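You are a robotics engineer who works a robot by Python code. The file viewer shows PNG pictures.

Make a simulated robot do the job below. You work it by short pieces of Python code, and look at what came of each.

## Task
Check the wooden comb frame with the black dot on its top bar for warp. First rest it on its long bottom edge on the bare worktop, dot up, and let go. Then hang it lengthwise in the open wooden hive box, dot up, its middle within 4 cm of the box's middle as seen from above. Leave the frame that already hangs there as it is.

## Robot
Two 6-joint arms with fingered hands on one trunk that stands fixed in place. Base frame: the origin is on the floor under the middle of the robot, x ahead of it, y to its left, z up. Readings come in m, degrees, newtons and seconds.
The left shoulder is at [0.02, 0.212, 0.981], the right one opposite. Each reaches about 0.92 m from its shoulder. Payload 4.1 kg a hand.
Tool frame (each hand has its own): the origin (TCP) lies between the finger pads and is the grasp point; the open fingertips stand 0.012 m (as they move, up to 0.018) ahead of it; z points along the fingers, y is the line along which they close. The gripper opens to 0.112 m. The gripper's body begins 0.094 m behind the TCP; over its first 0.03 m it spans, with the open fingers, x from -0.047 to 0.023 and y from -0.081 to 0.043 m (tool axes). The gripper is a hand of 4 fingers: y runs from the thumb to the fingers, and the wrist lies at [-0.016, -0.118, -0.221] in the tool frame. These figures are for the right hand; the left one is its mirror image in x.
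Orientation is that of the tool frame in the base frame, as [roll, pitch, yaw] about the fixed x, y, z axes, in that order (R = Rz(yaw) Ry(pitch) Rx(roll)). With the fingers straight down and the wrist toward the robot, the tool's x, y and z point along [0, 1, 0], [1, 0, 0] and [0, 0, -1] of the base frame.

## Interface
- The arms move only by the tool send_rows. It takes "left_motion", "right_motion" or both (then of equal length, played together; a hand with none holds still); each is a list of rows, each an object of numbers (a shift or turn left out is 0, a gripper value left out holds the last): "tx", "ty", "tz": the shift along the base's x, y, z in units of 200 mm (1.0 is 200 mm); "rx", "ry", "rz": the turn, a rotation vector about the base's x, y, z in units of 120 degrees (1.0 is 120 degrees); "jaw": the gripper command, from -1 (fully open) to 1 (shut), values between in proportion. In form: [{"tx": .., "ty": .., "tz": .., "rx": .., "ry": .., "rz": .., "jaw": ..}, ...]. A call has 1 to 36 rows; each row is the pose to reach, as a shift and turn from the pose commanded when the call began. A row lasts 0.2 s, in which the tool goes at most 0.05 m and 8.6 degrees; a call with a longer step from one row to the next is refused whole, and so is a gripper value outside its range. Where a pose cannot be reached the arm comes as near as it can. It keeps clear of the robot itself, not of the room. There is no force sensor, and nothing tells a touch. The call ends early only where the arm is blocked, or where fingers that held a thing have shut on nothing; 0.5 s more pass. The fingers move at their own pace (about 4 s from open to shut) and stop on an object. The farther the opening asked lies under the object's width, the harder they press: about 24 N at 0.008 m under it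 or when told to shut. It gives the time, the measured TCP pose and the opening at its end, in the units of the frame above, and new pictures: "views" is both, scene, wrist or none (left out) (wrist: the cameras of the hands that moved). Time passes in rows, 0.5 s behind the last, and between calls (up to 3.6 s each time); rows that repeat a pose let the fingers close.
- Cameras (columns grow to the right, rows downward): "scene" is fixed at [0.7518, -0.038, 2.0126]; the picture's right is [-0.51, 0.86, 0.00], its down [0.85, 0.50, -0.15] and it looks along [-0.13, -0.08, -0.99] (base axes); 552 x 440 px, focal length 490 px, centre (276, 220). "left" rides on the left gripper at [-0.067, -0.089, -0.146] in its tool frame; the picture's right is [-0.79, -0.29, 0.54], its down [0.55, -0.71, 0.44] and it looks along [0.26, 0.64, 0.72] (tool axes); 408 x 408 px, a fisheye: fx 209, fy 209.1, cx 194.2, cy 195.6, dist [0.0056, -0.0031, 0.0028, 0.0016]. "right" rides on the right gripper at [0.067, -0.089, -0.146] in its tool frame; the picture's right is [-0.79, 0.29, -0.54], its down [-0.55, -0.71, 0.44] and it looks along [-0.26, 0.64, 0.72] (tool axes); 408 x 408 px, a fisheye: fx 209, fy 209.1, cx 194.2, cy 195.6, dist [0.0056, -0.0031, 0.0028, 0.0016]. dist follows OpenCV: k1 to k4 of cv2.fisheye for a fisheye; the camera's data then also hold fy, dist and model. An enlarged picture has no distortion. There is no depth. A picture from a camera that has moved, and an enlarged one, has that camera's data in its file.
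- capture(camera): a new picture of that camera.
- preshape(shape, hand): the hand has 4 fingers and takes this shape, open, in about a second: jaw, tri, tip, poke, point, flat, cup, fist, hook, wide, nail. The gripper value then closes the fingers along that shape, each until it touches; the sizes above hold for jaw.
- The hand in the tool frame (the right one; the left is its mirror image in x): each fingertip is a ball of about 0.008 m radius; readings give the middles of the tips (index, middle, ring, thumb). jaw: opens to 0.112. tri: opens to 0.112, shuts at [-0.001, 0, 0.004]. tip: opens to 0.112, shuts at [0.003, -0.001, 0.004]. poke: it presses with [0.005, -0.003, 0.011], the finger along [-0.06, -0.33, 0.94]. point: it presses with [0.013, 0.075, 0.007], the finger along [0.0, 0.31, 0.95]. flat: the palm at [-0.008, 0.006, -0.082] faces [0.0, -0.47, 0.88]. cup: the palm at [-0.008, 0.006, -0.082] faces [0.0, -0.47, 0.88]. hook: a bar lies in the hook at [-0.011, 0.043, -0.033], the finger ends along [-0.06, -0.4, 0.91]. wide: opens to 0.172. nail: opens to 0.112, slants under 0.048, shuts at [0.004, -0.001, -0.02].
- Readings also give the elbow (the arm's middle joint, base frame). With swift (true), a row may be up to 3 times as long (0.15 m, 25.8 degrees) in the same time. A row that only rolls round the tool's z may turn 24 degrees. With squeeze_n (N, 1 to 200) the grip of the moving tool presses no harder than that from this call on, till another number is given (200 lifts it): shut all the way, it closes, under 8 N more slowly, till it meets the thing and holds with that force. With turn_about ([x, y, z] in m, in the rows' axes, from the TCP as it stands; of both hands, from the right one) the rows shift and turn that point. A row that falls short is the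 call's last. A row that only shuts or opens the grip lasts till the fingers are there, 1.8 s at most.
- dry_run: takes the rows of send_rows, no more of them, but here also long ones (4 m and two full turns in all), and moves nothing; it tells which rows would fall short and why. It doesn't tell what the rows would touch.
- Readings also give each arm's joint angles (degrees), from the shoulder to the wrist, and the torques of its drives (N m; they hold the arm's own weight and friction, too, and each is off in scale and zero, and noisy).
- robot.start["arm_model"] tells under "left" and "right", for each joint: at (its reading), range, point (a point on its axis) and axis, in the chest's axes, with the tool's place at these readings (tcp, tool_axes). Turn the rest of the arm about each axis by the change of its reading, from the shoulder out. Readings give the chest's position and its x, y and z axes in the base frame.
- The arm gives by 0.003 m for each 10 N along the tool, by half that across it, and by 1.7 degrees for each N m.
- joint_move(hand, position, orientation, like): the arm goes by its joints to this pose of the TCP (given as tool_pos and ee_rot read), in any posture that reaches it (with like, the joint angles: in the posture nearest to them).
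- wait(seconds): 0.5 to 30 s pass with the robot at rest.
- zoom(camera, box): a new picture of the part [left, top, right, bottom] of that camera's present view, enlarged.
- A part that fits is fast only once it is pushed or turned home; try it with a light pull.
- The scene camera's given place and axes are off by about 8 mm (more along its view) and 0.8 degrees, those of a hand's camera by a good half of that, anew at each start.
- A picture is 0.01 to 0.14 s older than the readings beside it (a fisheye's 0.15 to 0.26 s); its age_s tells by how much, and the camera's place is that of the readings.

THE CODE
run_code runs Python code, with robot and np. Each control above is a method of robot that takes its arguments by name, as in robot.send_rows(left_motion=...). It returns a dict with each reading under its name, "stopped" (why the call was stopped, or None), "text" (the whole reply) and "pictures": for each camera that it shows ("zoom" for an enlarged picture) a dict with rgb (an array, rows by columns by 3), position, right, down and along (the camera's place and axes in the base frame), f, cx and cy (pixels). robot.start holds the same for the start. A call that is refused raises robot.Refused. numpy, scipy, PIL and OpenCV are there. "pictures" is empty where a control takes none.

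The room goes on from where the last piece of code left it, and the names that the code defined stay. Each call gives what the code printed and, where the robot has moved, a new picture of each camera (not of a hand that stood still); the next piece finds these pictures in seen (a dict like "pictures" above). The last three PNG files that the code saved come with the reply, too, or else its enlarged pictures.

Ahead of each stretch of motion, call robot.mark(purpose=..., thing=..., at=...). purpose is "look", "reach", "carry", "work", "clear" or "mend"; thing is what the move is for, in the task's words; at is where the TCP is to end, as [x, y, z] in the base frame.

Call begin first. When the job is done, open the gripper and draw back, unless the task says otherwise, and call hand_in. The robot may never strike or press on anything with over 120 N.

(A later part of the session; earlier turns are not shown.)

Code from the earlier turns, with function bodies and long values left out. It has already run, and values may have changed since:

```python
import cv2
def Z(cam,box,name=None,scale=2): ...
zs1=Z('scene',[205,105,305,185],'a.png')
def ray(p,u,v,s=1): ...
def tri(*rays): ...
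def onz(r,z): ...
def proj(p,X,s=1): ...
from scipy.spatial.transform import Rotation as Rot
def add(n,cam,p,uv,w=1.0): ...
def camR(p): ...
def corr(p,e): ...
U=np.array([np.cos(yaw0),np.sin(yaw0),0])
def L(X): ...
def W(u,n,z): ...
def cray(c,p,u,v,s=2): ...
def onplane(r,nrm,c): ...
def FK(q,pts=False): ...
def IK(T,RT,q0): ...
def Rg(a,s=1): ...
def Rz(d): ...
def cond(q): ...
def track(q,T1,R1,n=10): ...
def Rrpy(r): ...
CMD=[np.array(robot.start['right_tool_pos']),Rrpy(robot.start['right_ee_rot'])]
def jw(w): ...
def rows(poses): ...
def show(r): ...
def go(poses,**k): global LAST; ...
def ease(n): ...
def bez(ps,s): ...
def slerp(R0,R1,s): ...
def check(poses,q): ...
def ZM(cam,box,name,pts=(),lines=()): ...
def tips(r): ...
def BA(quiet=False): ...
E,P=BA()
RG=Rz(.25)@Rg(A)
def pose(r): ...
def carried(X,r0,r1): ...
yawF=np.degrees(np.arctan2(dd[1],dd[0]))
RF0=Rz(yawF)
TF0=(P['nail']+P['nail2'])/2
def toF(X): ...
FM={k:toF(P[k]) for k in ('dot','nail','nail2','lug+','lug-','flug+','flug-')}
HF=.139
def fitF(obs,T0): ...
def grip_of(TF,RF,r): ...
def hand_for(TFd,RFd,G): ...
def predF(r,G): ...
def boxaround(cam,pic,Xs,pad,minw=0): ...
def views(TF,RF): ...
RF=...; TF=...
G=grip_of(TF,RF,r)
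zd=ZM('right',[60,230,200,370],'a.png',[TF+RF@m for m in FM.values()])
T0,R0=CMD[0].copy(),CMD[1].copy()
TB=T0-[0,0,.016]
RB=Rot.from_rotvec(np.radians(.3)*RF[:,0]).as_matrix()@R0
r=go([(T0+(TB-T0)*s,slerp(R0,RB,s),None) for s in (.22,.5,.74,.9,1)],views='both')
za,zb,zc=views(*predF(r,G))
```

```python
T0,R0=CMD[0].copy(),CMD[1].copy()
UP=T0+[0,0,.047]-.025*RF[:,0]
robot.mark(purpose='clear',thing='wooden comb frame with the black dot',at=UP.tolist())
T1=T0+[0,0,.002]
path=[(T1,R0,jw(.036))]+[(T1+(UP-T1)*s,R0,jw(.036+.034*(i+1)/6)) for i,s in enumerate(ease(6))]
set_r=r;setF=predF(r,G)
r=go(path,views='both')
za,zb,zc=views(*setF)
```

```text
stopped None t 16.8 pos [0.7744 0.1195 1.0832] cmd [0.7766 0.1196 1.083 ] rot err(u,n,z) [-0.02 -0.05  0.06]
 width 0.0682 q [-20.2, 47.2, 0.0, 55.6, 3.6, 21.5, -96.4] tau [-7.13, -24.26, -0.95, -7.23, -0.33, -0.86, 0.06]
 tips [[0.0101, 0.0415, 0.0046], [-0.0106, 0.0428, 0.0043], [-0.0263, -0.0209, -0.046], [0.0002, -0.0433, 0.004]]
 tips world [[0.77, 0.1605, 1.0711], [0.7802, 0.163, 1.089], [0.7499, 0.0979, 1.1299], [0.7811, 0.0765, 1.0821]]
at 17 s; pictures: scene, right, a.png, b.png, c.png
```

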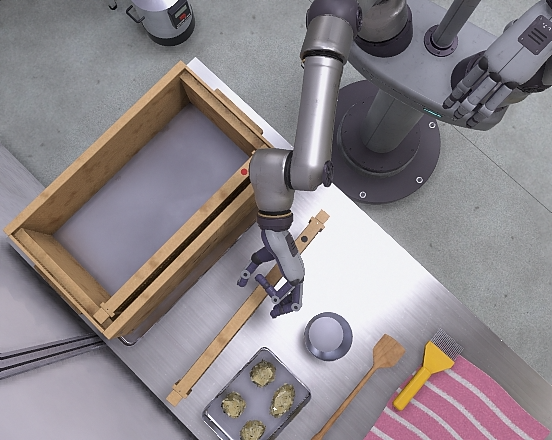

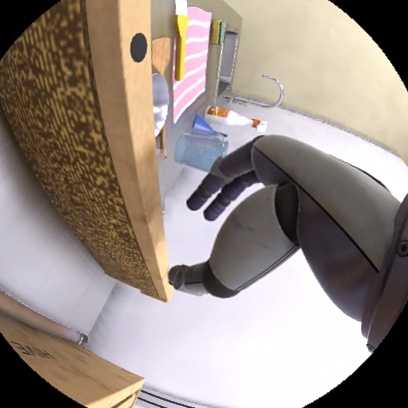

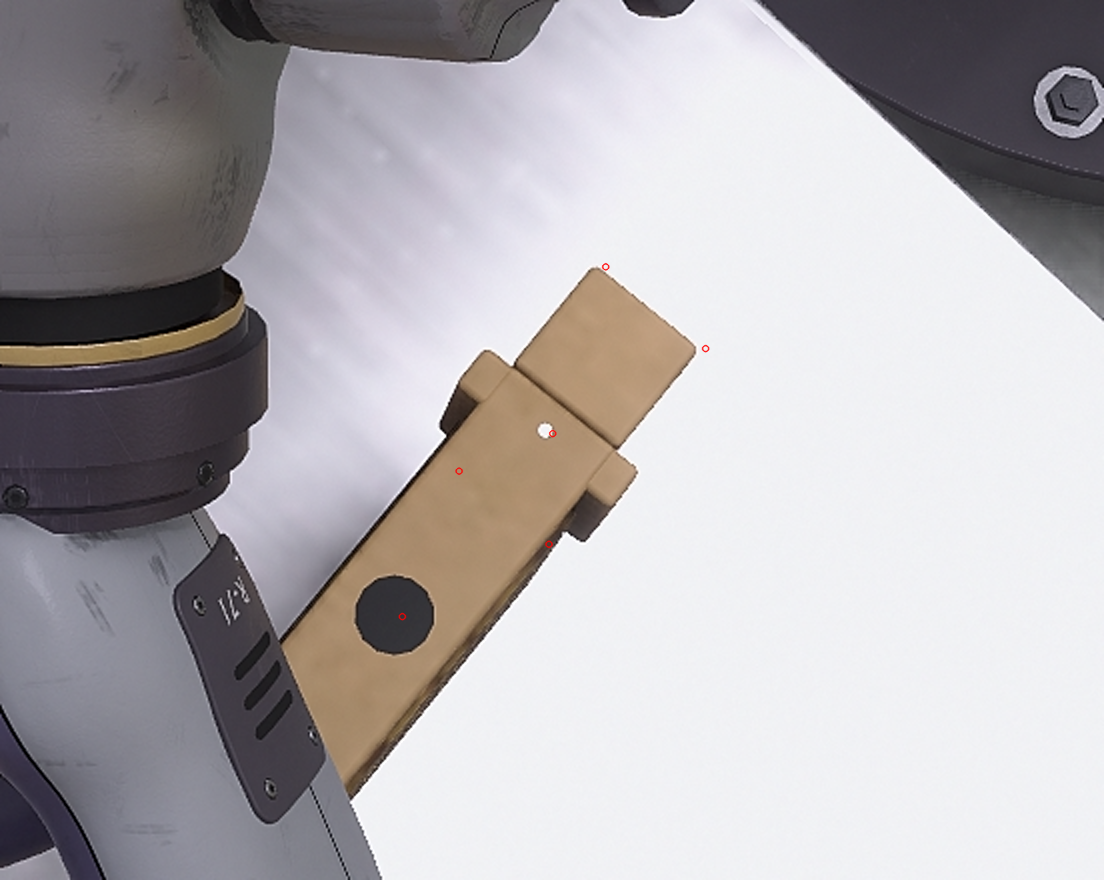

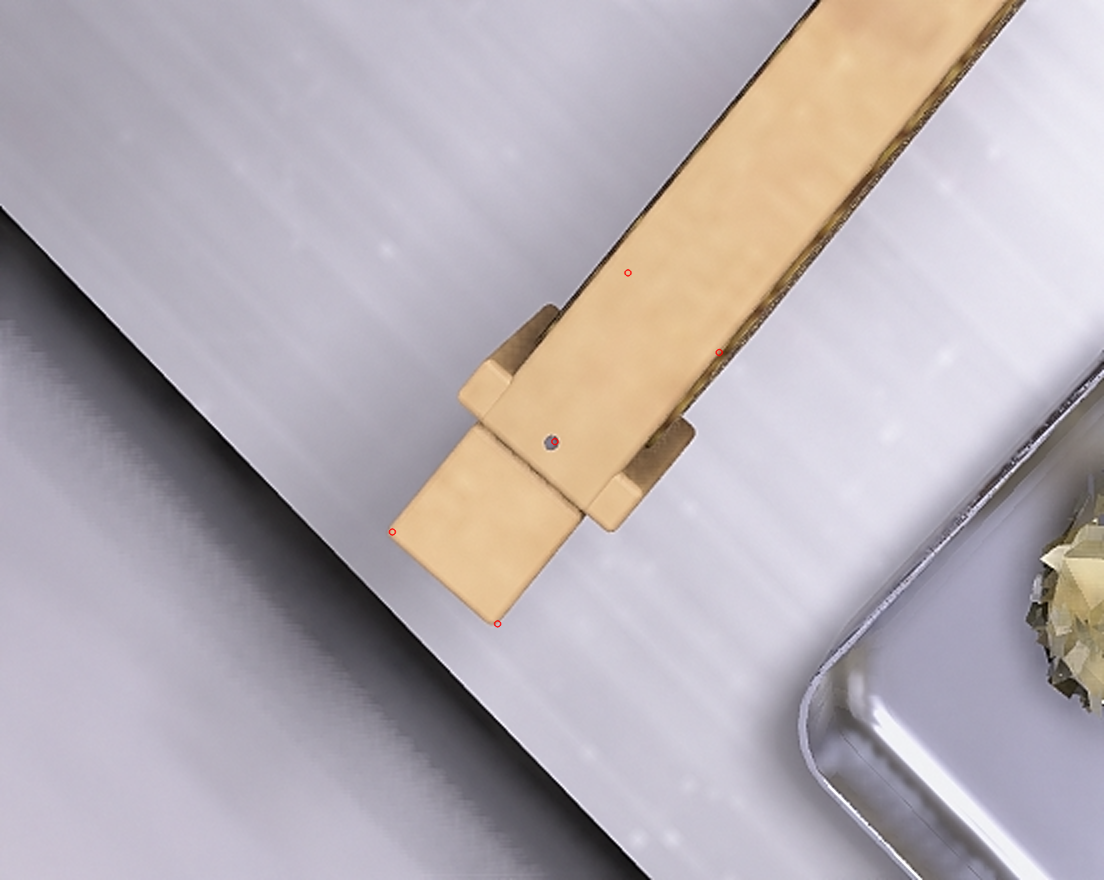

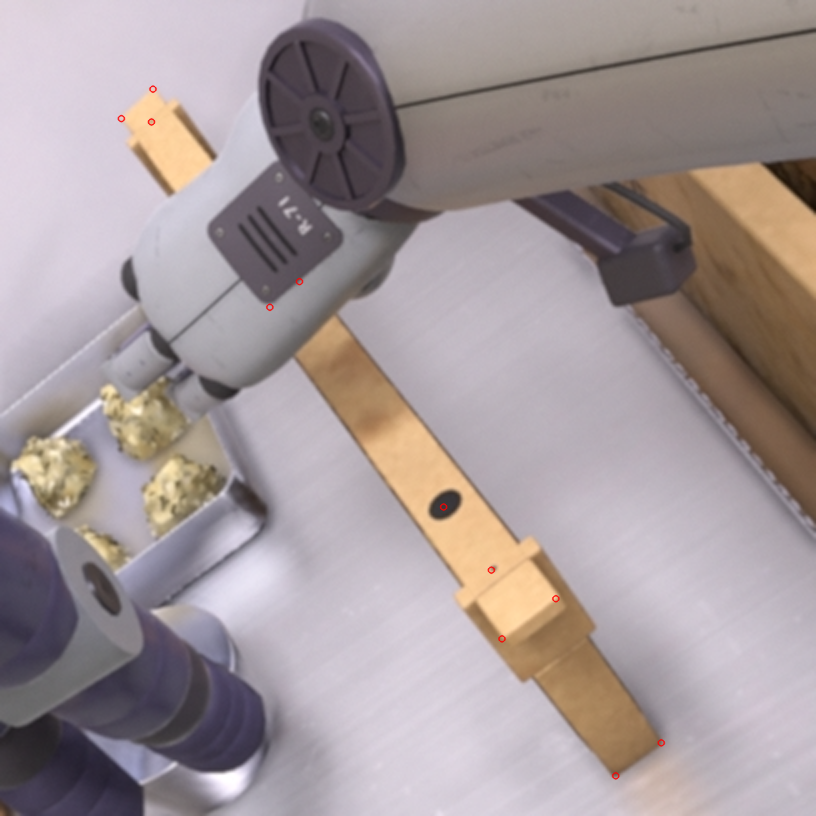

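```python
r=robot.wait(seconds=2);LAST=r;show(r)
za2,zb2,zc2=views(*setF)
def shift(a,b):
    g=lambda z:cv2.cvtColor(z['rgb'].astype(np.uint8),cv2.COLOR_RGB2GRAY).astype(np.float32)
    return np.abs(cv2.GaussianBlur(g(a)-g(b),(5,5),0)).max()
print('picture change',shift(za,za2),shift(zb,zb2))
obs=[('dot','scene',za,(395,615)),('nail','scene',za,(545.5,430.5)),('lug-','scene',za,(596,266)),('lug+','scene',za,(698,349)),
('nail2','scene',zb,(551,442.5)),('flug-','scene',zb,(389,534)),('flug+','scene',zb,(493,626)),
('dot','left',zc,(445.5,504.5)),('nail','left',zc,(494,568.5)),('nb+','left',zc,(616,775)),('nb-','left',zc,(661,742))]
TF,RF=fitF(obs,TF0)
w=lambda *m:TF+RF@np.array(m)
ln=[(w(-.21,-.0115,0),w(.21,-.0115,0)),(w(-.21,.0115,0),w(.21,.0115,0)),(w(-.21,-.0125,-HF),w(.21,-.0125,-HF))]
zd=ZM('right',[105,15,175,85],'a.png',[TF+RF@m for m in FM.values()],ln)
ze=ZM('right',[0,60,220,310],'b.png',[TF+RF@m for m in FM.values()],ln)
zf=ZM('scene',[70,280,150,344],'c.png')
```

```text
stopped None t 18.8 pos [0.7746 0.1193 1.083 ] cmd [0.7766 0.1196 1.083 ] rot err(u,n,z) [-0.02 -0.05  0.06]
 width 0.0703 q [-20.1, 47.3, 0.0, 55.6, 3.6, 21.5, -96.5] tau [-7.26, -24.91, -0.94, -6.97, -0.4, -0.88, 0.12]
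 tips [[0.009, 0.0432, 0.005], [-0.0106, 0.0428, 0.0043], [-0.0273, -0.0214, -0.0457], [0.0002, -0.0433, 0.004]]
 tips world [[0.7709, 0.1621, 1.0716], [0.7803, 0.1629, 1.0888], [0.7509, 0.0973, 1.1304], [0.7813, 0.0764, 1.0819]]
picture change 71.05469 1.7773438
res [0.2 0.5 0.4 0.5 0.1 0.1 0.1 0.4 0.5 0.1 0.1]
frame top centre [0.8036 0.119  1.0525] roll,pitch,yaw rel. start [ 0.01 -0.23  4.34]
at 19 s; pictures: scene, a.png, b.png, c.png
```

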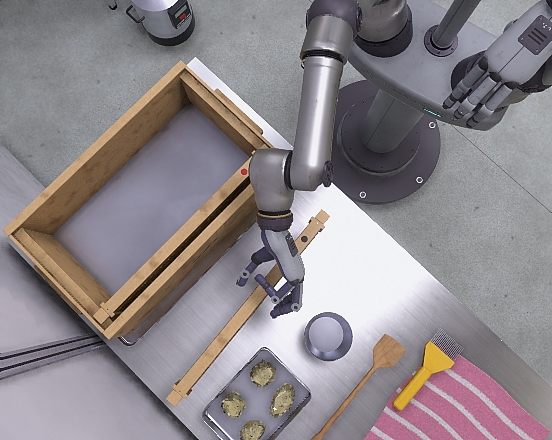

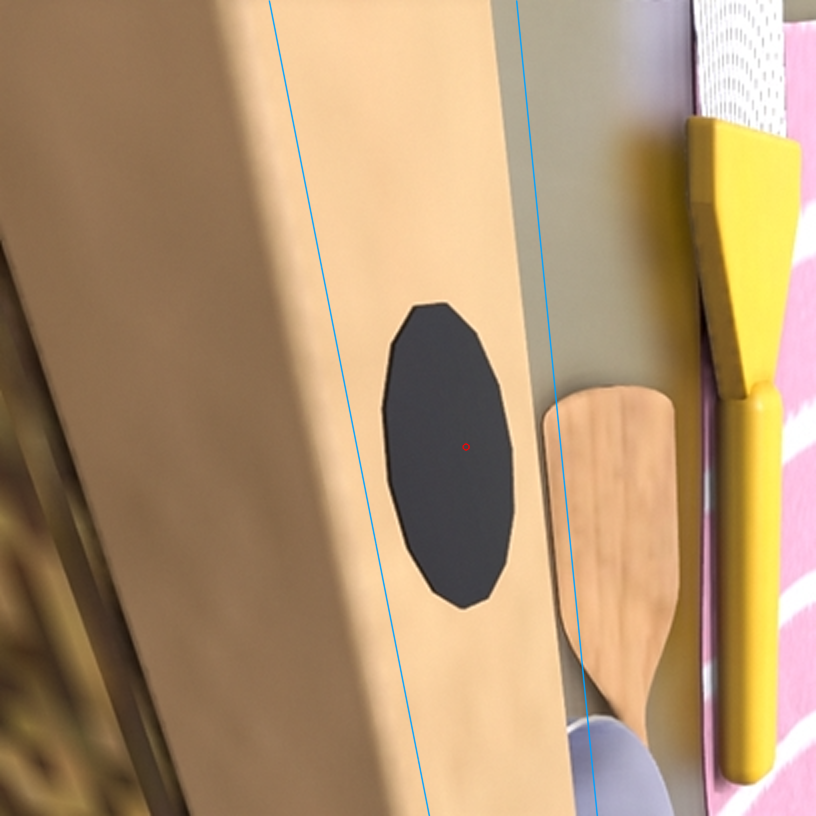

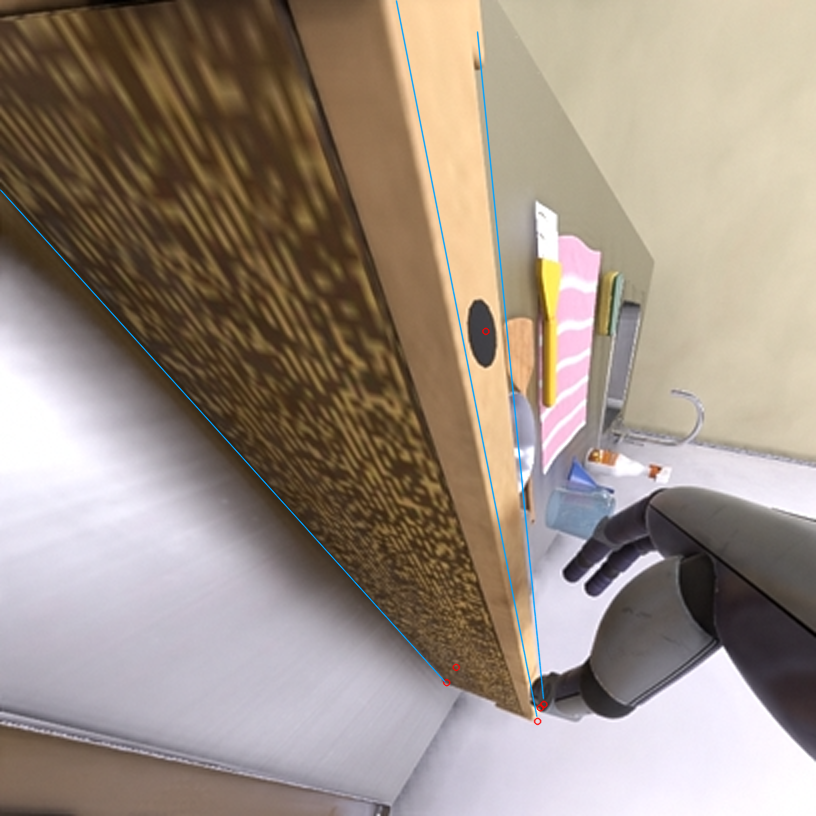

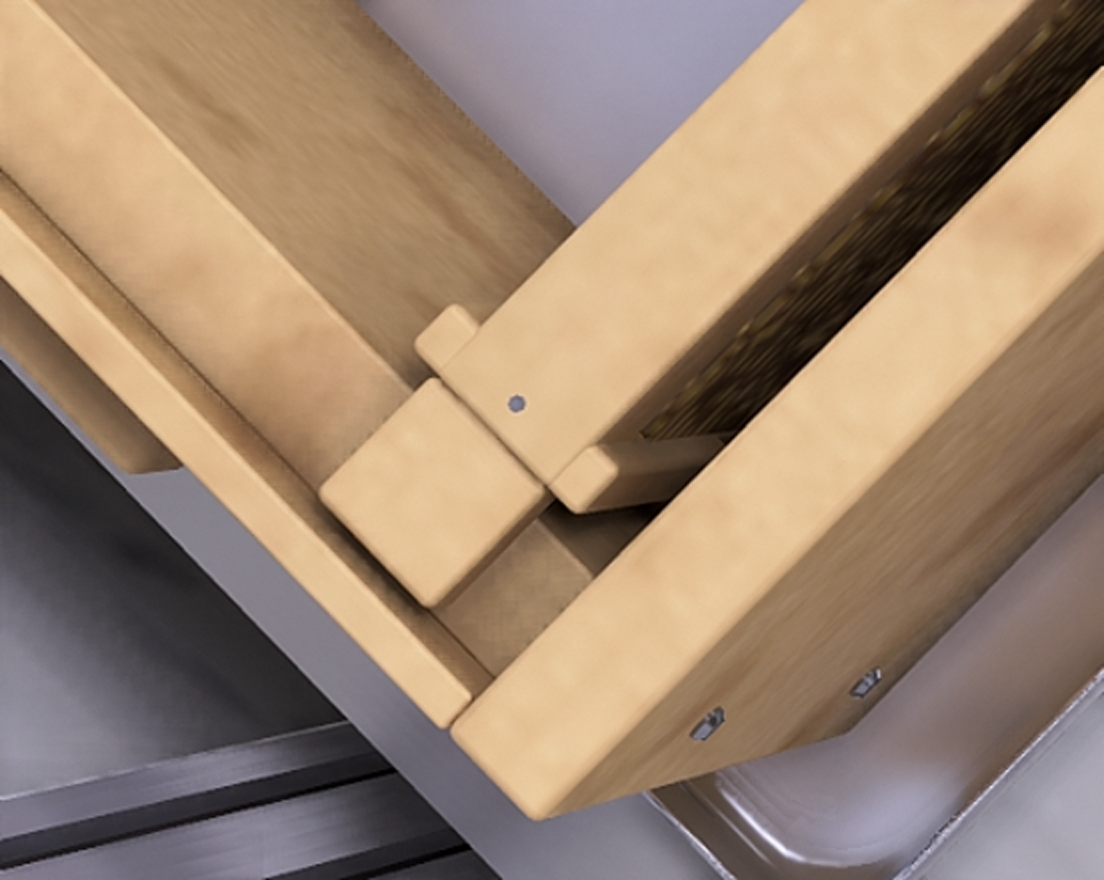

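```python
standF=(TF.copy(),Rz(4.34)@RF0)
RG2=Rz(4.34)@RG
GR2=TF-.0015*RF[:,0]+.0005*RF[:,1];GR2[2]=1.0395
robot.mark(purpose='reach',thing='wooden comb frame with the black dot',at=GR2.tolist())
T0,R0=CMD[0].copy(),CMD[1].copy()
path=[(T0+(GR2-T0)*s,slerp(R0,RG2,s),jw(.07-.028*s)) for s in ease(6)]+[(GR2,RG2,1.0)]
r=go(path,views='both');g2=r
za,zb,zc=views(*standF)
zd=ZM('right',[120,160,260,320],'b.png',tips(r))
G=grip_of(*standF,r);print(G[0].round(4))
# box
BC=(P['boxFLin']+P['boxFRin']+P['boxNLin']+P['boxNRin'])/4
db=(P['boxFLin']+P['boxFRin']-P['boxNLin']-P['boxNRin']);yawB=np.degrees(np.arctan2(db[1],db[0]));print('box',L(BC),yawB,yawF)
RBX=Rz(yawB)
HANG=BC+.008*RBX[:,1];HANG[2]=1.0633
TH,RH=hand_for(HANG,RBX,G);HV=TH+[0,0,HF+.008];print(L(TH),L(HV))
from scipy.interpolate import CubicSpline,BSpline
def bsp(ps,n):
    ps=np.array(ps);k=3;t=np.r_[[0]*k,np.linspace(0,1,len(ps)-k+1),[1]*k];c=BSpline(t,ps,k)
    s=np.linspace(0,1,500);X=c(s);l=np.r_[0,np.cumsum(np.linalg.norm(np.diff(X,axis=0),axis=1))]
    return [c(np.interp(e*l[-1],l,s)) for e in ease(n)]
n_=26
pts=bsp([GR2,GR2+[0,0,.06],W(.765,.105,1.20),W(.755,.03,1.232),W(.77,-.08,1.23),W(.778,-.16,1.225),HV],n_)
path=[(X,slerp(RG2,RH,np.clip((s-.1)/.8,0,1)),None) for X,s in zip(pts,ease(n_))]
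q=check(path,r['right_joint angles'])
print(robot.dry_run(right_motion=rows(path))['text'])
```

```text
stopped None t 21.9 pos [0.8003 0.1182 1.0379] cmd [0.8021 0.1194 1.0395] rot err(u,n,z) [-0.2  -0.02 -0.1 ]
 width 0.0192 q [-16.9, 52.5, 0.0, 51.2, 14.0, 19.9, -107.5] tau [-7.92, -27.2, -0.92, -6.76, -0.29, -0.79, 0.18]
 tips [[0.0075, 0.0183, 0.0044], [-0.0107, 0.0158, 0.0034], [-0.0268, -0.0229, -0.0542], [-0.0001, -0.0181, 0.0035]]
 tips world [[0.7989, 0.1364, 1.0291], [0.8073, 0.1347, 1.0454], [0.7686, 0.0929, 1.0883], [0.8048, 0.1004, 1.0363]]
[-0.0144  0.0004 -0.0044]
box [ 0.7917 -0.1859  1.0655] -12.888673665083493 -12.857941447424334
[ 0.7883 -0.1784  1.0487] [ 0.7883 -0.1784  1.1957]
[0.8021 0.1193 1.0453] step 0.006 0.0 [ -17.   53.    0.   49.   13.   22. -106.] 0.0 minz 1.017 cam [0.65  0.018 1.06 ] j6 [ 0.63 -0.01  1.17]
[0.8018 0.1192 1.0539] step 0.009 0.0 [ -17.   53.    0.   48.   12.   23. -105.] 0.0 minz 1.025 cam [0.649 0.018 1.069] j6 [ 0.63 -0.01  1.18]
[0.801  0.1189 1.0651] step 0.011 0.0 [ -18.   52.    0.   47.   10.   24. -103.] 0.0 minz 1.037 cam [0.649 0.017 1.08 ] j6 [ 0.63 -0.01  1.19]
[0.7996 0.1182 1.0785] step 0.013 0.0 [ -18.   52.    0.   45.    9.   26. -101.] 0.0 minz 1.05 cam [0.647 0.017 1.093] j6 [ 0.63 -0.01  1.2 ]
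[0.7973 0.1171 1.0938] step 0.016 0.1 [-19.  52.   0.  44.   7.  28. -99.] 0.0 minz 1.065 cam [0.645 0.016 1.109] j6 [ 0.62 -0.02  1.22]
[0.7939 0.1152 1.1108] step 0.017 0.2 [-19.  51.   0.  43.   5.  29. -97.] 0.0 minz 1.082 cam [0.641 0.015 1.126] j6 [ 0.62 -0.02  1.24]
[0.7893 0.1124 1.1291] step 0.019 0.2 [-20.  50.   0.  41.   3.  31. -95.] 0.0 minz 1.101 cam [0.636 0.012 1.144] j6 [ 0.61 -0.02  1.25]
[0.7836 0.1081 1.1482] step 0.02 0.3 [-21.  49.   0.  40.   2.  34. -93.] 0.0 minz 1.12 cam [0.63  0.009 1.163] j6 [ 0.61 -0.02  1.27]
[0.777  0.1017 1.1678] step 0.022 0.3 [-21.  47.   0.  40.   0.  36. -92.] 0.0 minz 1.139 cam [0.623 0.003 1.183] j6 [ 0.6  -0.03  1.29]
[0.7702 0.0922 1.187 ] step 0.023 0.3 [-22.  46.   0.  39.  -1.  38. -91.] 0.0 minz 1.158 cam [ 0.616 -0.006  1.202] j6 [ 0.59 -0.04  1.31]
[0.7642 0.0777 1.2041] step 0.023 0.3 [-22.  44.   0.  39.  -1.  40. -90.] 0.0 minz 1.175 cam [ 0.609 -0.019  1.219] j6 [ 0.59 -0.05  1.33]
[0.7604 0.0582 1.2167] step 0.024 0.3 [-21.  42.   0.  39.  -0.  42. -91.] 0.0 minz 1.188 cam [ 0.605 -0.038  1.232] j6 [ 0.58 -0.07  1.34]
[0.7591 0.0355 1.2241] step 0.024 0.3 [-19.  40.   0.  40.   1.  43. -93.] 0.0 minz 1.195 cam [ 0.603 -0.06   1.239] j6 [ 0.58 -0.09  1.35]
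[0.7597 0.0119 1.228 ] step 0.024 0.3 [-18.  38.   0.  40.   3.  44. -95.] 0.0 minz 1.199 cam [ 0.603 -0.083  1.243] j6 [ 0.58 -0.11  1.35]
[ 0.7615 -0.0116  1.2298] step 0.024 0.3 [-16.  37.   0.  40.   5.  45. -97.] 0.0 minz 1.201 cam [ 0.604 -0.105  1.245] j6 [ 0.58 -0.14  1.36]
[ 0.7639 -0.0347  1.2302] step 0.023 0.3 [ -13.   36.    0.   40.    7.   47. -100.] 0.0 minz 1.202 cam [ 0.606 -0.128  1.245] j6 [ 0.58 -0.16  1.36]
[ 0.7666 -0.0571  1.2299] step 0.023 0.3 [ -11.   35.    0.   39.    9.   48. -102.] 0.0 minz 1.201 cam [ 0.609 -0.149  1.245] j6 [ 0.59 -0.18  1.36]
[ 0.7691 -0.0785  1.2292] step 0.022 0.3 [  -9.   35.    0.   38.   11.   50. -104.] 0.0 minz 1.2 cam [ 0.611 -0.17   1.244] j6 [ 0.59 -0.2   1.35]
[ 0.7715 -0.0988  1.2282] step 0.02 0.3 [  -7.   35.    0.   36.   13.   52. -106.] 0.0 minz 1.199 cam [ 0.613 -0.19   1.243] j6 [ 0.59 -0.22  1.35]
[ 0.7738 -0.1176  1.2265] step 0.019 0.2 [  -5.   35.    0.   35.   14.   54. -108.] 0.0 minz 1.198 cam [ 0.615 -0.208  1.242] j6 [ 0.59 -0.24  1.35]
[ 0.7763 -0.1346  1.2235] step 0.017 0.2 [  -3.   35.    0.   34.   16.   55. -109.] 0.0 minz 1.195 cam [ 0.617 -0.224  1.239] j6 [ 0.59 -0.25  1.35]
[ 0.7789 -0.1493  1.2189] step 0.016 0.1 [  -1.   35.    0.   33.   17.   56. -111.] 0.0 minz 1.19 cam [ 0.619 -0.239  1.234] j6 [ 0.6  -0.27  1.34]
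[ 0.7817 -0.161   1.213 ] step 0.013 0.0 [   0.   36.    0.   32.   19.   57. -112.] 0.0 minz 1.184 cam [ 0.622 -0.25   1.228] j6 [ 0.6  -0.28  1.34]
[ 0.7843 -0.1696  1.2064] step 0.011 0.0 [   2.   36.    0.   32.   20.   57. -114.] 0.0 minz 1.178 cam [ 0.625 -0.259  1.222] j6 [ 0.6  -0.29  1.33]
[ 0.7866 -0.1752  1.2002] step 0.009 0.0 [   2.   36.    0.   32.   21.   57. -115.] 0.0 minz 1.171 cam [ 0.627 -0.264  1.216] j6 [ 0.6  -0.29  1.33]
[ 0.7883 -0.1784  1.1957] step 0.006 0.0 [   3.   36.    0.   32.   22.   57. -116.] 0.0 minz 1.167 cam [ 0.629 -0.268  1.211] j6 [ 0.61 -0.3   1.32]
every row is in reach
right fingertips at the last pose, as now bent (base frame): [[0.729, -0.336, 1.186], [0.738, -0.34, 1.202], [0.687, -0.368, 1.246], [0.724, -0.371, 1.193]]
at 22 s; pictures: scene, right, a.png, c.png, b.png
```

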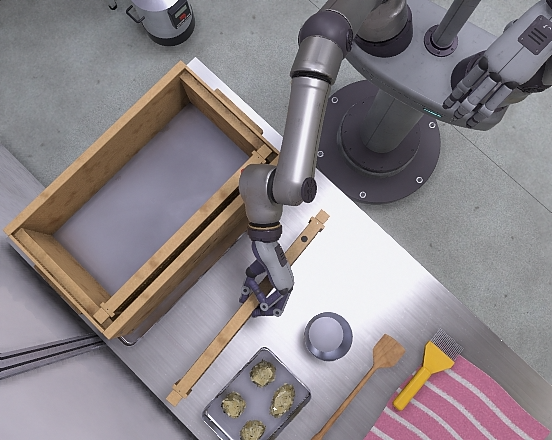

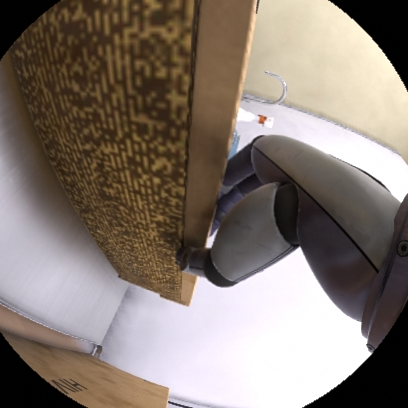

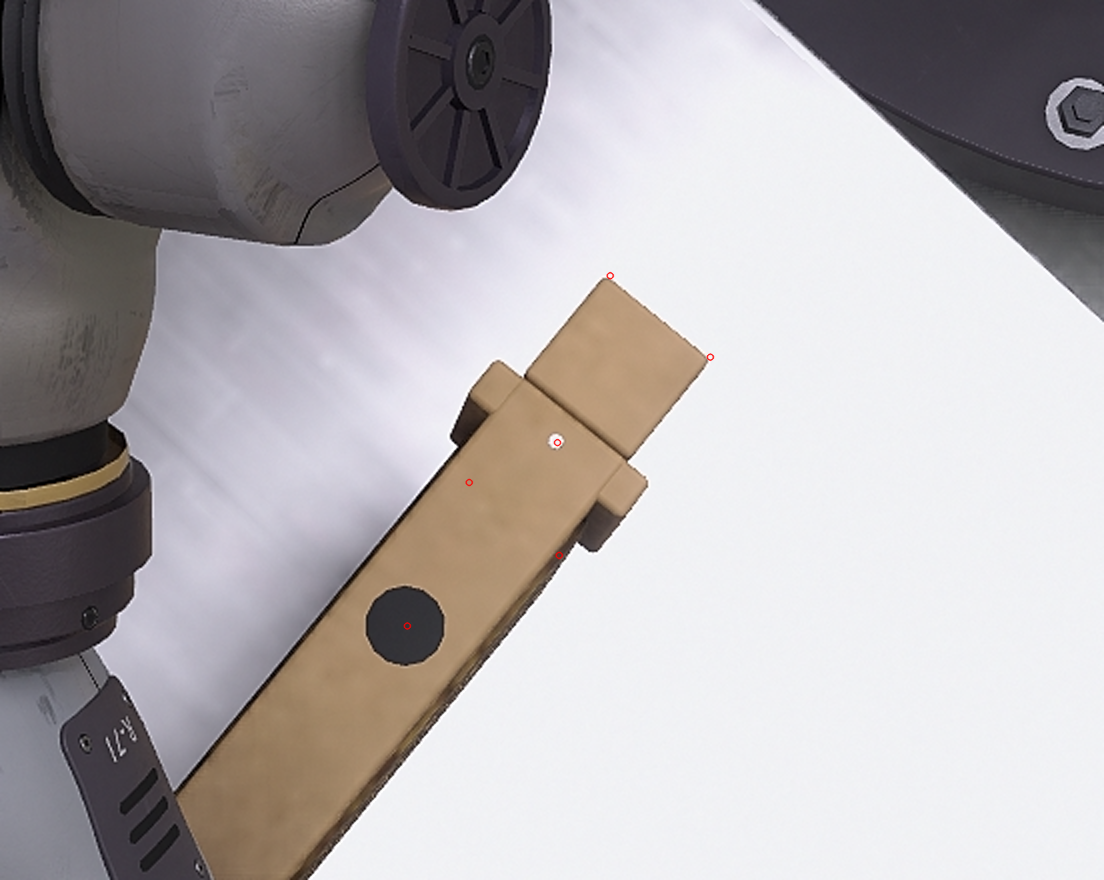

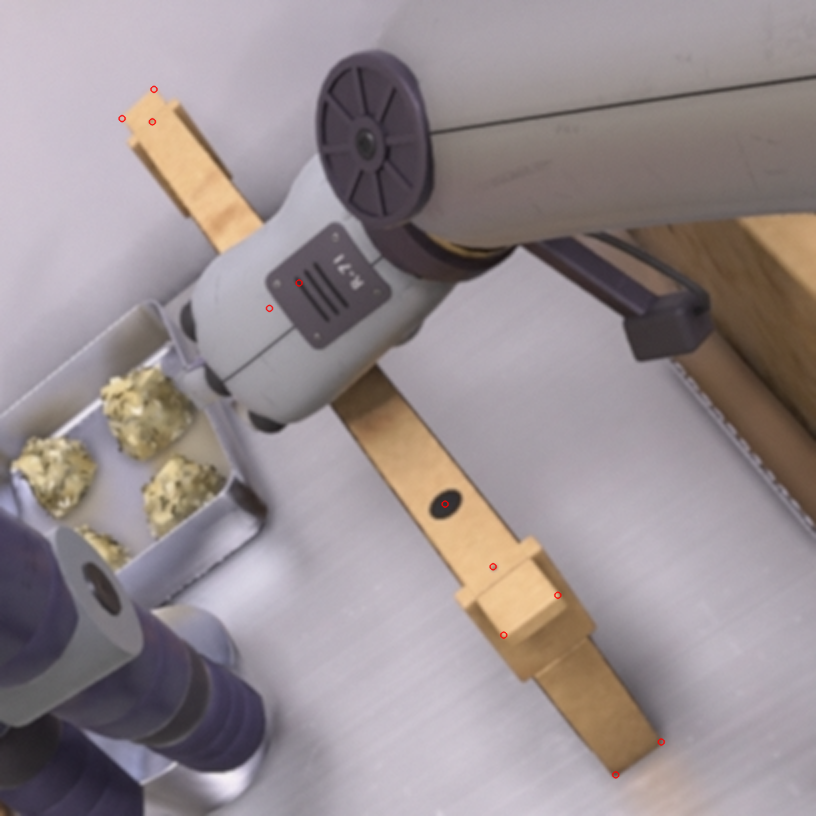

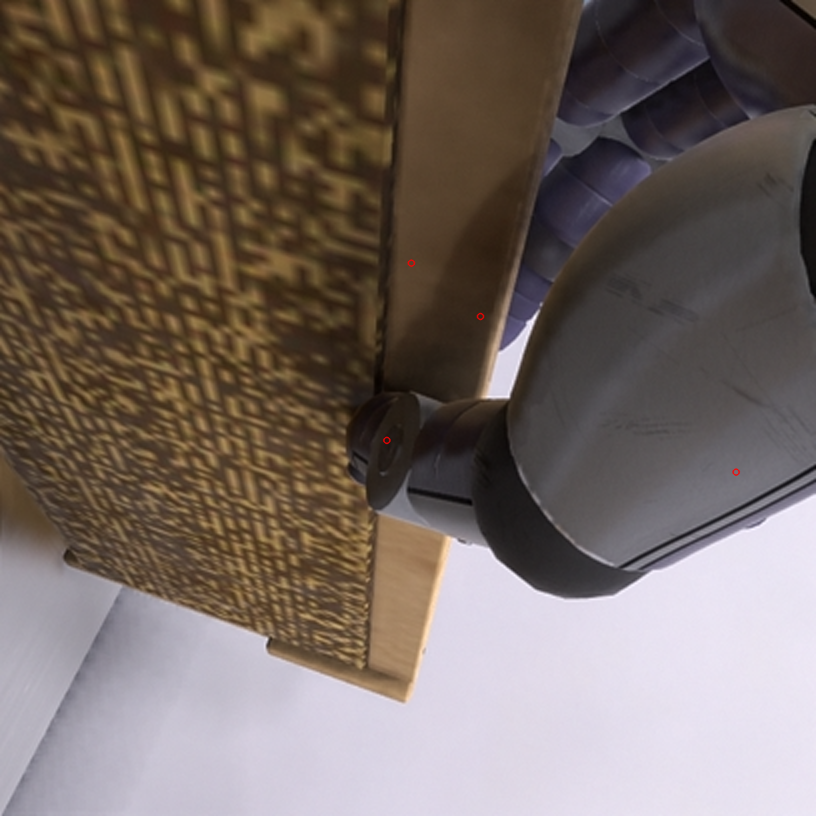

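```python
RH1=Rot.from_rotvec(np.radians(-1.1)*RBX[:,0]).as_matrix()@RH
HV=TH+[0,0,HF+.012]+.0005*U
pts=bsp([GR2,GR2+[0,0,.06],W(.765,.105,1.20),W(.755,.03,1.232),W(.77,-.08,1.23),W(.778,-.16,1.225),HV],n_)
path=[(X,slerp(RG2,RH1,np.clip((s-.1)/.8,0,1)),None) for X,s in zip(pts,ease(n_))]
robot.mark(purpose='carry',thing='wooden comb frame with the black dot',at=TH.tolist())
r=go(path,views='both')
za,zb,zc=views(*predF(r,G))
```

```text
stopped None t 27.6 pos [ 0.7873 -0.1791  1.1987] cmd [ 0.7888 -0.1784  1.1997] rot err(u,n,z) [-0.01  0.28 -0.23]
 width 0.0182 q [2.4, 36.6, 0.0, 31.0, 19.7, 58.0, -114.4] tau [-6.83, -26.16, -0.99, -7.24, 0.36, -1.21, -0.1]
 tips [[0.0079, 0.016, 0.0042], [-0.0107, 0.0158, 0.0034], [-0.0282, -0.0234, -0.0634], [-0.0001, -0.0181, 0.0035]]
 tips world [[0.787, -0.1633, 1.1894], [0.7957, -0.1631, 1.2059], [0.7468, -0.2011, 1.2555], [0.7904, -0.1972, 1.1974]]
at 28 s; pictures: scene, right, a.png, b.png, c.png
```

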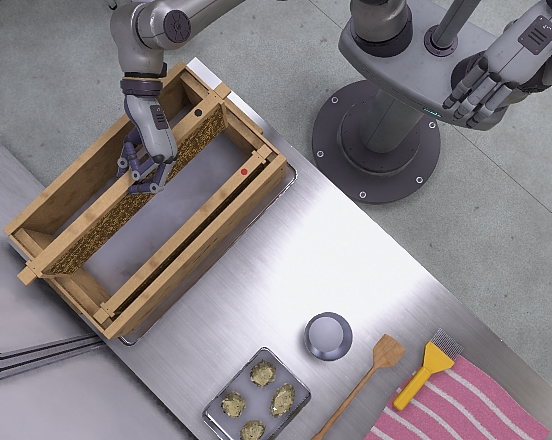

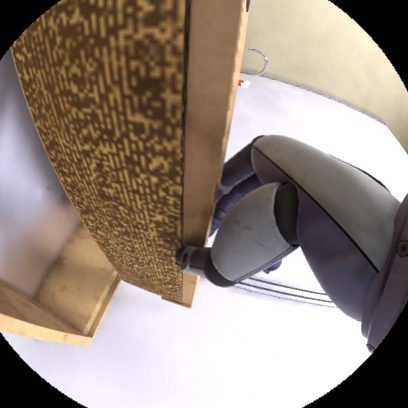

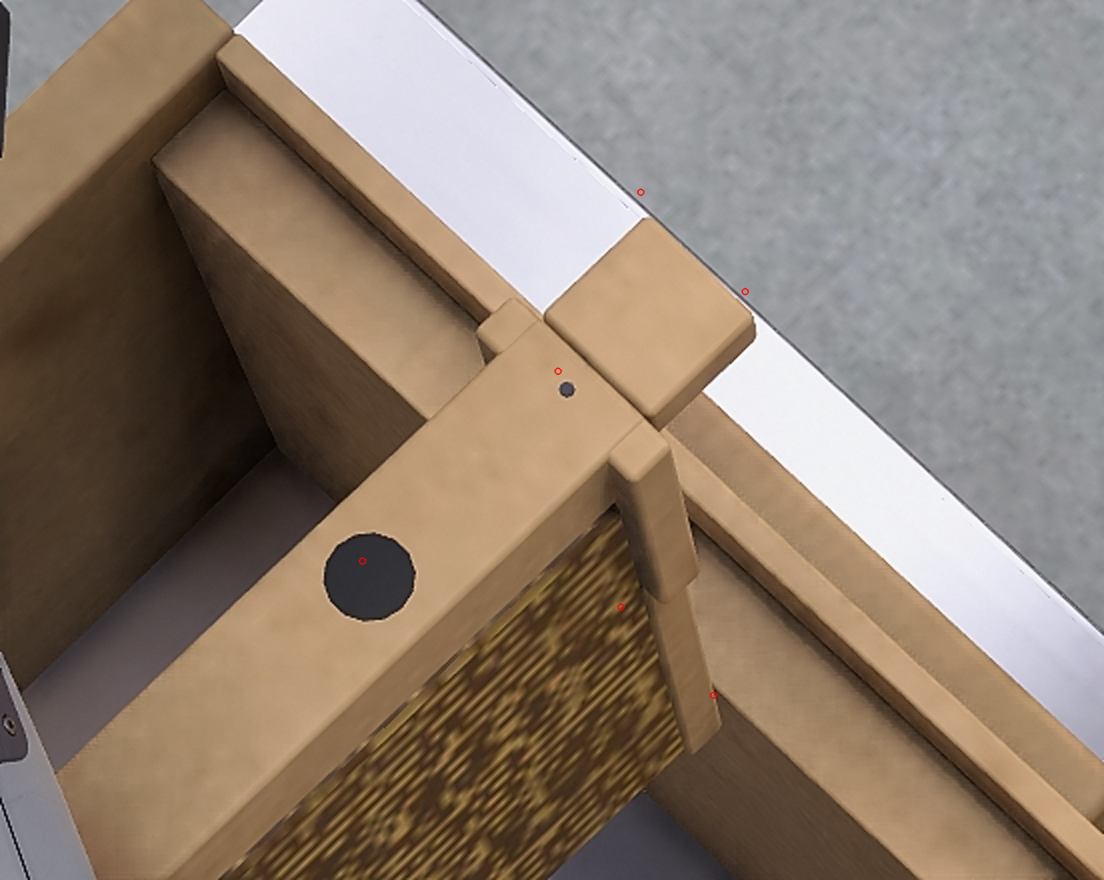

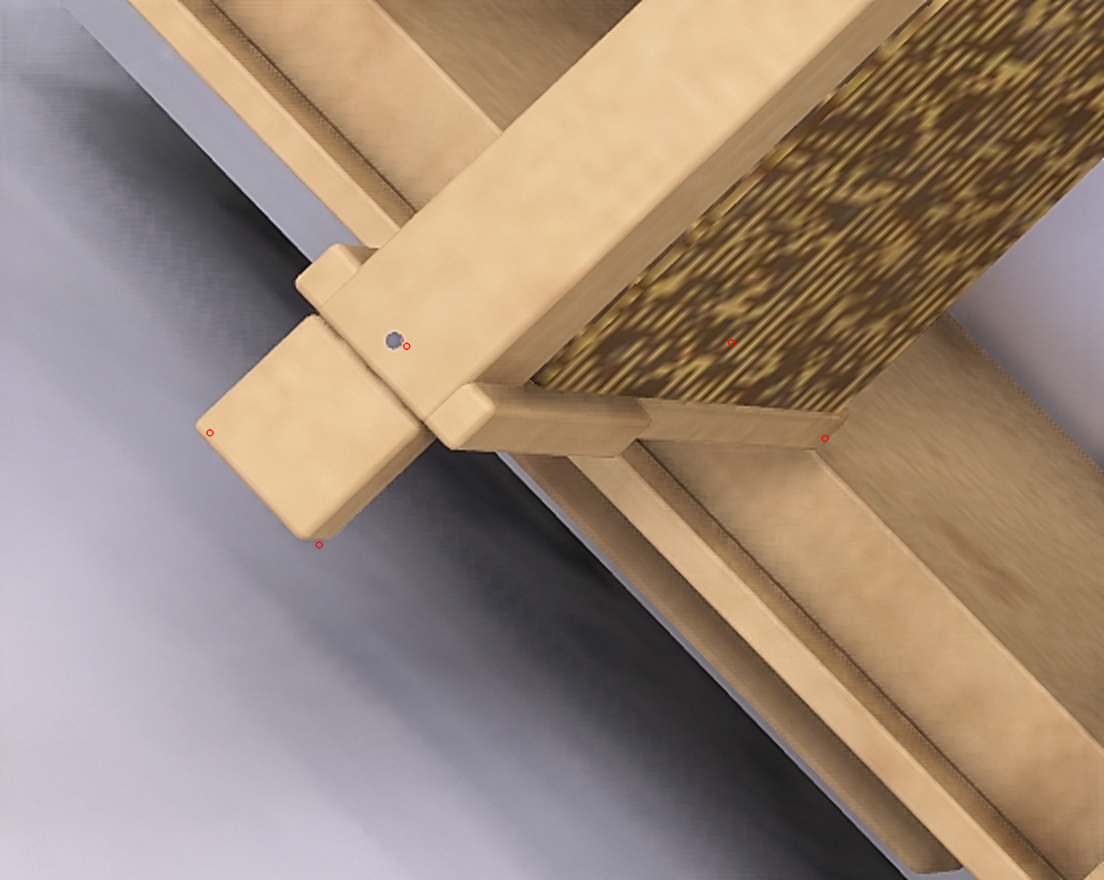

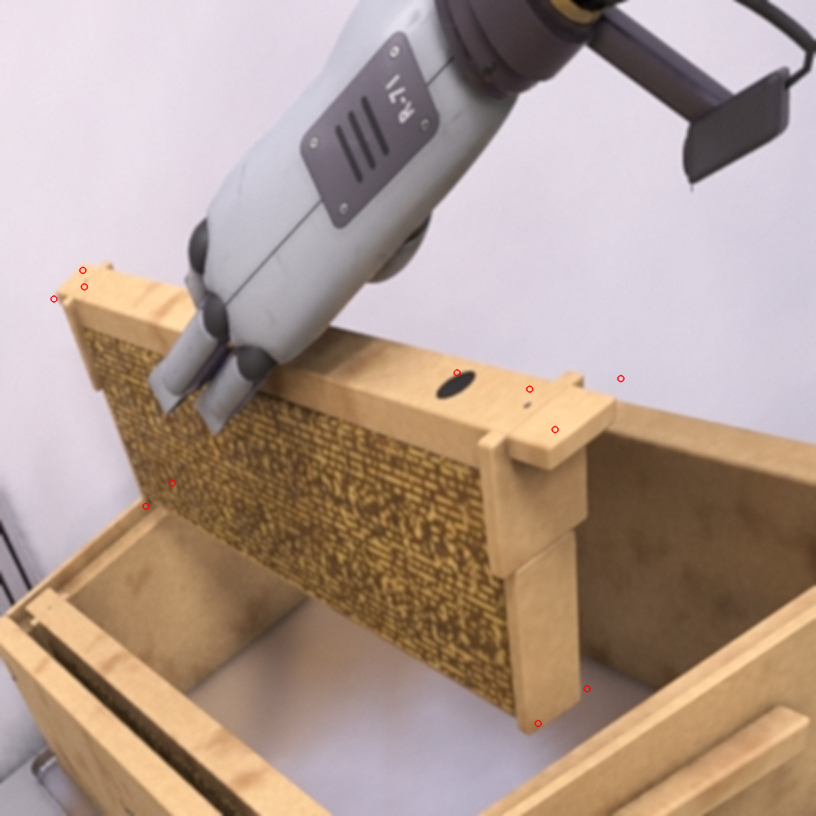

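```python
TF,RF=fitF([('dot','scene',za,(370,576.5)),('nail','scene',za,(567,389.5)),('lug-','scene',za,(647,215)),('lug+','scene',za,(754,313)),('nb+','scene',za,(721,727)),
('nail2','scene',zb,(394,340.5)),('flug-','scene',zb,(194,426)),('flug+','scene',zb,(303,540)),('fb+','scene',zb,(815,450)),
('dot','left',zc,(456,385)),('nail','left',zc,(527.5,405.5)),('nail2','left',zc,(86,281)),('nb+','left',zc,(527,736)),('nb-','left',zc,(579,700))],TF0)
G=grip_of(TF,RF,r);print(G[0].round(4))
def toB(X): return (RBX.T@(X-BC*[1,1,0])).round(4)
for k in('nb+','nb-','fb+','fb-','lug+','flug+'):print(k,toB(TF+RF@FM[k]))
print('near ledge',toB(onz(cray('scene',za,152,160),1.0538)),toB(onz(cray('scene',za,425,417),1.0538)),toB(onz(cray('scene',za,915,877),1.0538)))
print('far ledge',toB(onz(cray('scene',zb,375,2),1.0538)),toB(onz(cray('scene',zb,818,451),1.0538)),toB(onz(cray('scene',zb,1100,745),1.0538)))
print('near rim in',toB(onz(cray('scene',za,217,56),1.0654)),toB(onz(cray('scene',za,685,492),1.0654)),toB(onz(cray('scene',zs1,813,546),1.0654)))
print('far rim in',toB(onz(cray('scene',zb,181,2),1.0654)),toB(onz(cray('scene',zb,621,456),1.0654)),toB(onz(cray('scene',zb,1028,878),1.0654)))
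print('hanging frame',toB(onz(cray('scene',zf,516.5,404),1.063)),toB(onz(cray('scene',zf,428,609),1.0625)),toB(P['hang lug+']))
```

```text
res [0.3 0.3 0.6 0.2 0.1 0.4 0.2 0.3 0.3 0.6 0.4 1.  0.6 0.8]
frame top centre [ 0.791  -0.1785  1.2117] roll,pitch,yaw rel. start [-0.19 -0.59 -0.62]
[-0.0131  0.0003 -0.0034]
nb+ [-0.2156  0.0206  1.0705]
nb- [-0.2158 -0.0024  1.0706]
fb+ [0.2173 0.0162 1.0749]
fb- [ 0.2171 -0.0068  1.075 ]
lug+ [-0.2409  0.0211  1.2084]
flug+ [0.239  0.0167 1.2137]
near ledge [-0.2232 -0.1347  1.0538] [-0.2231 -0.0641  1.0538] [-0.2228  0.0602  1.0538]
far ledge [ 0.223  -0.1023  1.0538] [0.2224 0.0101 1.0538] [0.223  0.0813 1.0538]
near rim in [-0.2431 -0.135   1.0654] [-0.2431 -0.0161  1.0654] [-0.2438  0.1358  1.0654]
far rim in [ 0.243  -0.1214  1.0654] [ 0.2431 -0.0097  1.0654] [0.2433 0.0915 1.0654]
hanging frame [0.2117 0.1095 1.063 ] [0.2401 0.1211 1.0625] [-0.2396  0.1209  1.0627]
at 28 s; pictures: none, as the robot has not moved
```

```python
def rel_target(TF,RF,TFd,RFd):
    dR=RFd@RF.T;return TFd+dR@(CMD[0]-TF),dR@CMD[1]
T0,R0=CMD[0].copy(),CMD[1].copy()
TH,RH=rel_target(TF,RF,HANG,RBX)
T1=TH+[0,0,.02]
robot.mark(purpose='carry',thing='wooden comb frame with the black dot',at=TH.tolist())
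path=[(T0+(T1-T0)*s,slerp(R0,RH,min(1,2*s)),None) for s in ease(12)]
r=go(path,views='both')
za,zb,zc=views(*predF(r,G))
```

```text
stopped None t 30.3 pos [ 0.7874 -0.1775  1.0681] cmd [ 0.7893 -0.1778  1.0713] rot err(u,n,z) [0.24 0.11 0.25]
 width 0.018 q [8.7, 33.8, 0.0, 58.1, 36.7, 40.0, -137.3] tau [-7.24, -27.05, -0.97, -7.96, 0.46, -0.66, -0.03]
 tips [[0.0079, 0.016, 0.0042], [-0.0107, 0.0158, 0.0034], [-0.0282, -0.0234, -0.0634], [-0.0001, -0.0181, 0.0035]]
 tips world [[0.7867, -0.1616, 1.0589], [0.7955, -0.1614, 1.0753], [0.7476, -0.2007, 1.1251], [0.7907, -0.1955, 1.0667]]
at 30 s; pictures: scene, right, a.png, b.png, c.png
```

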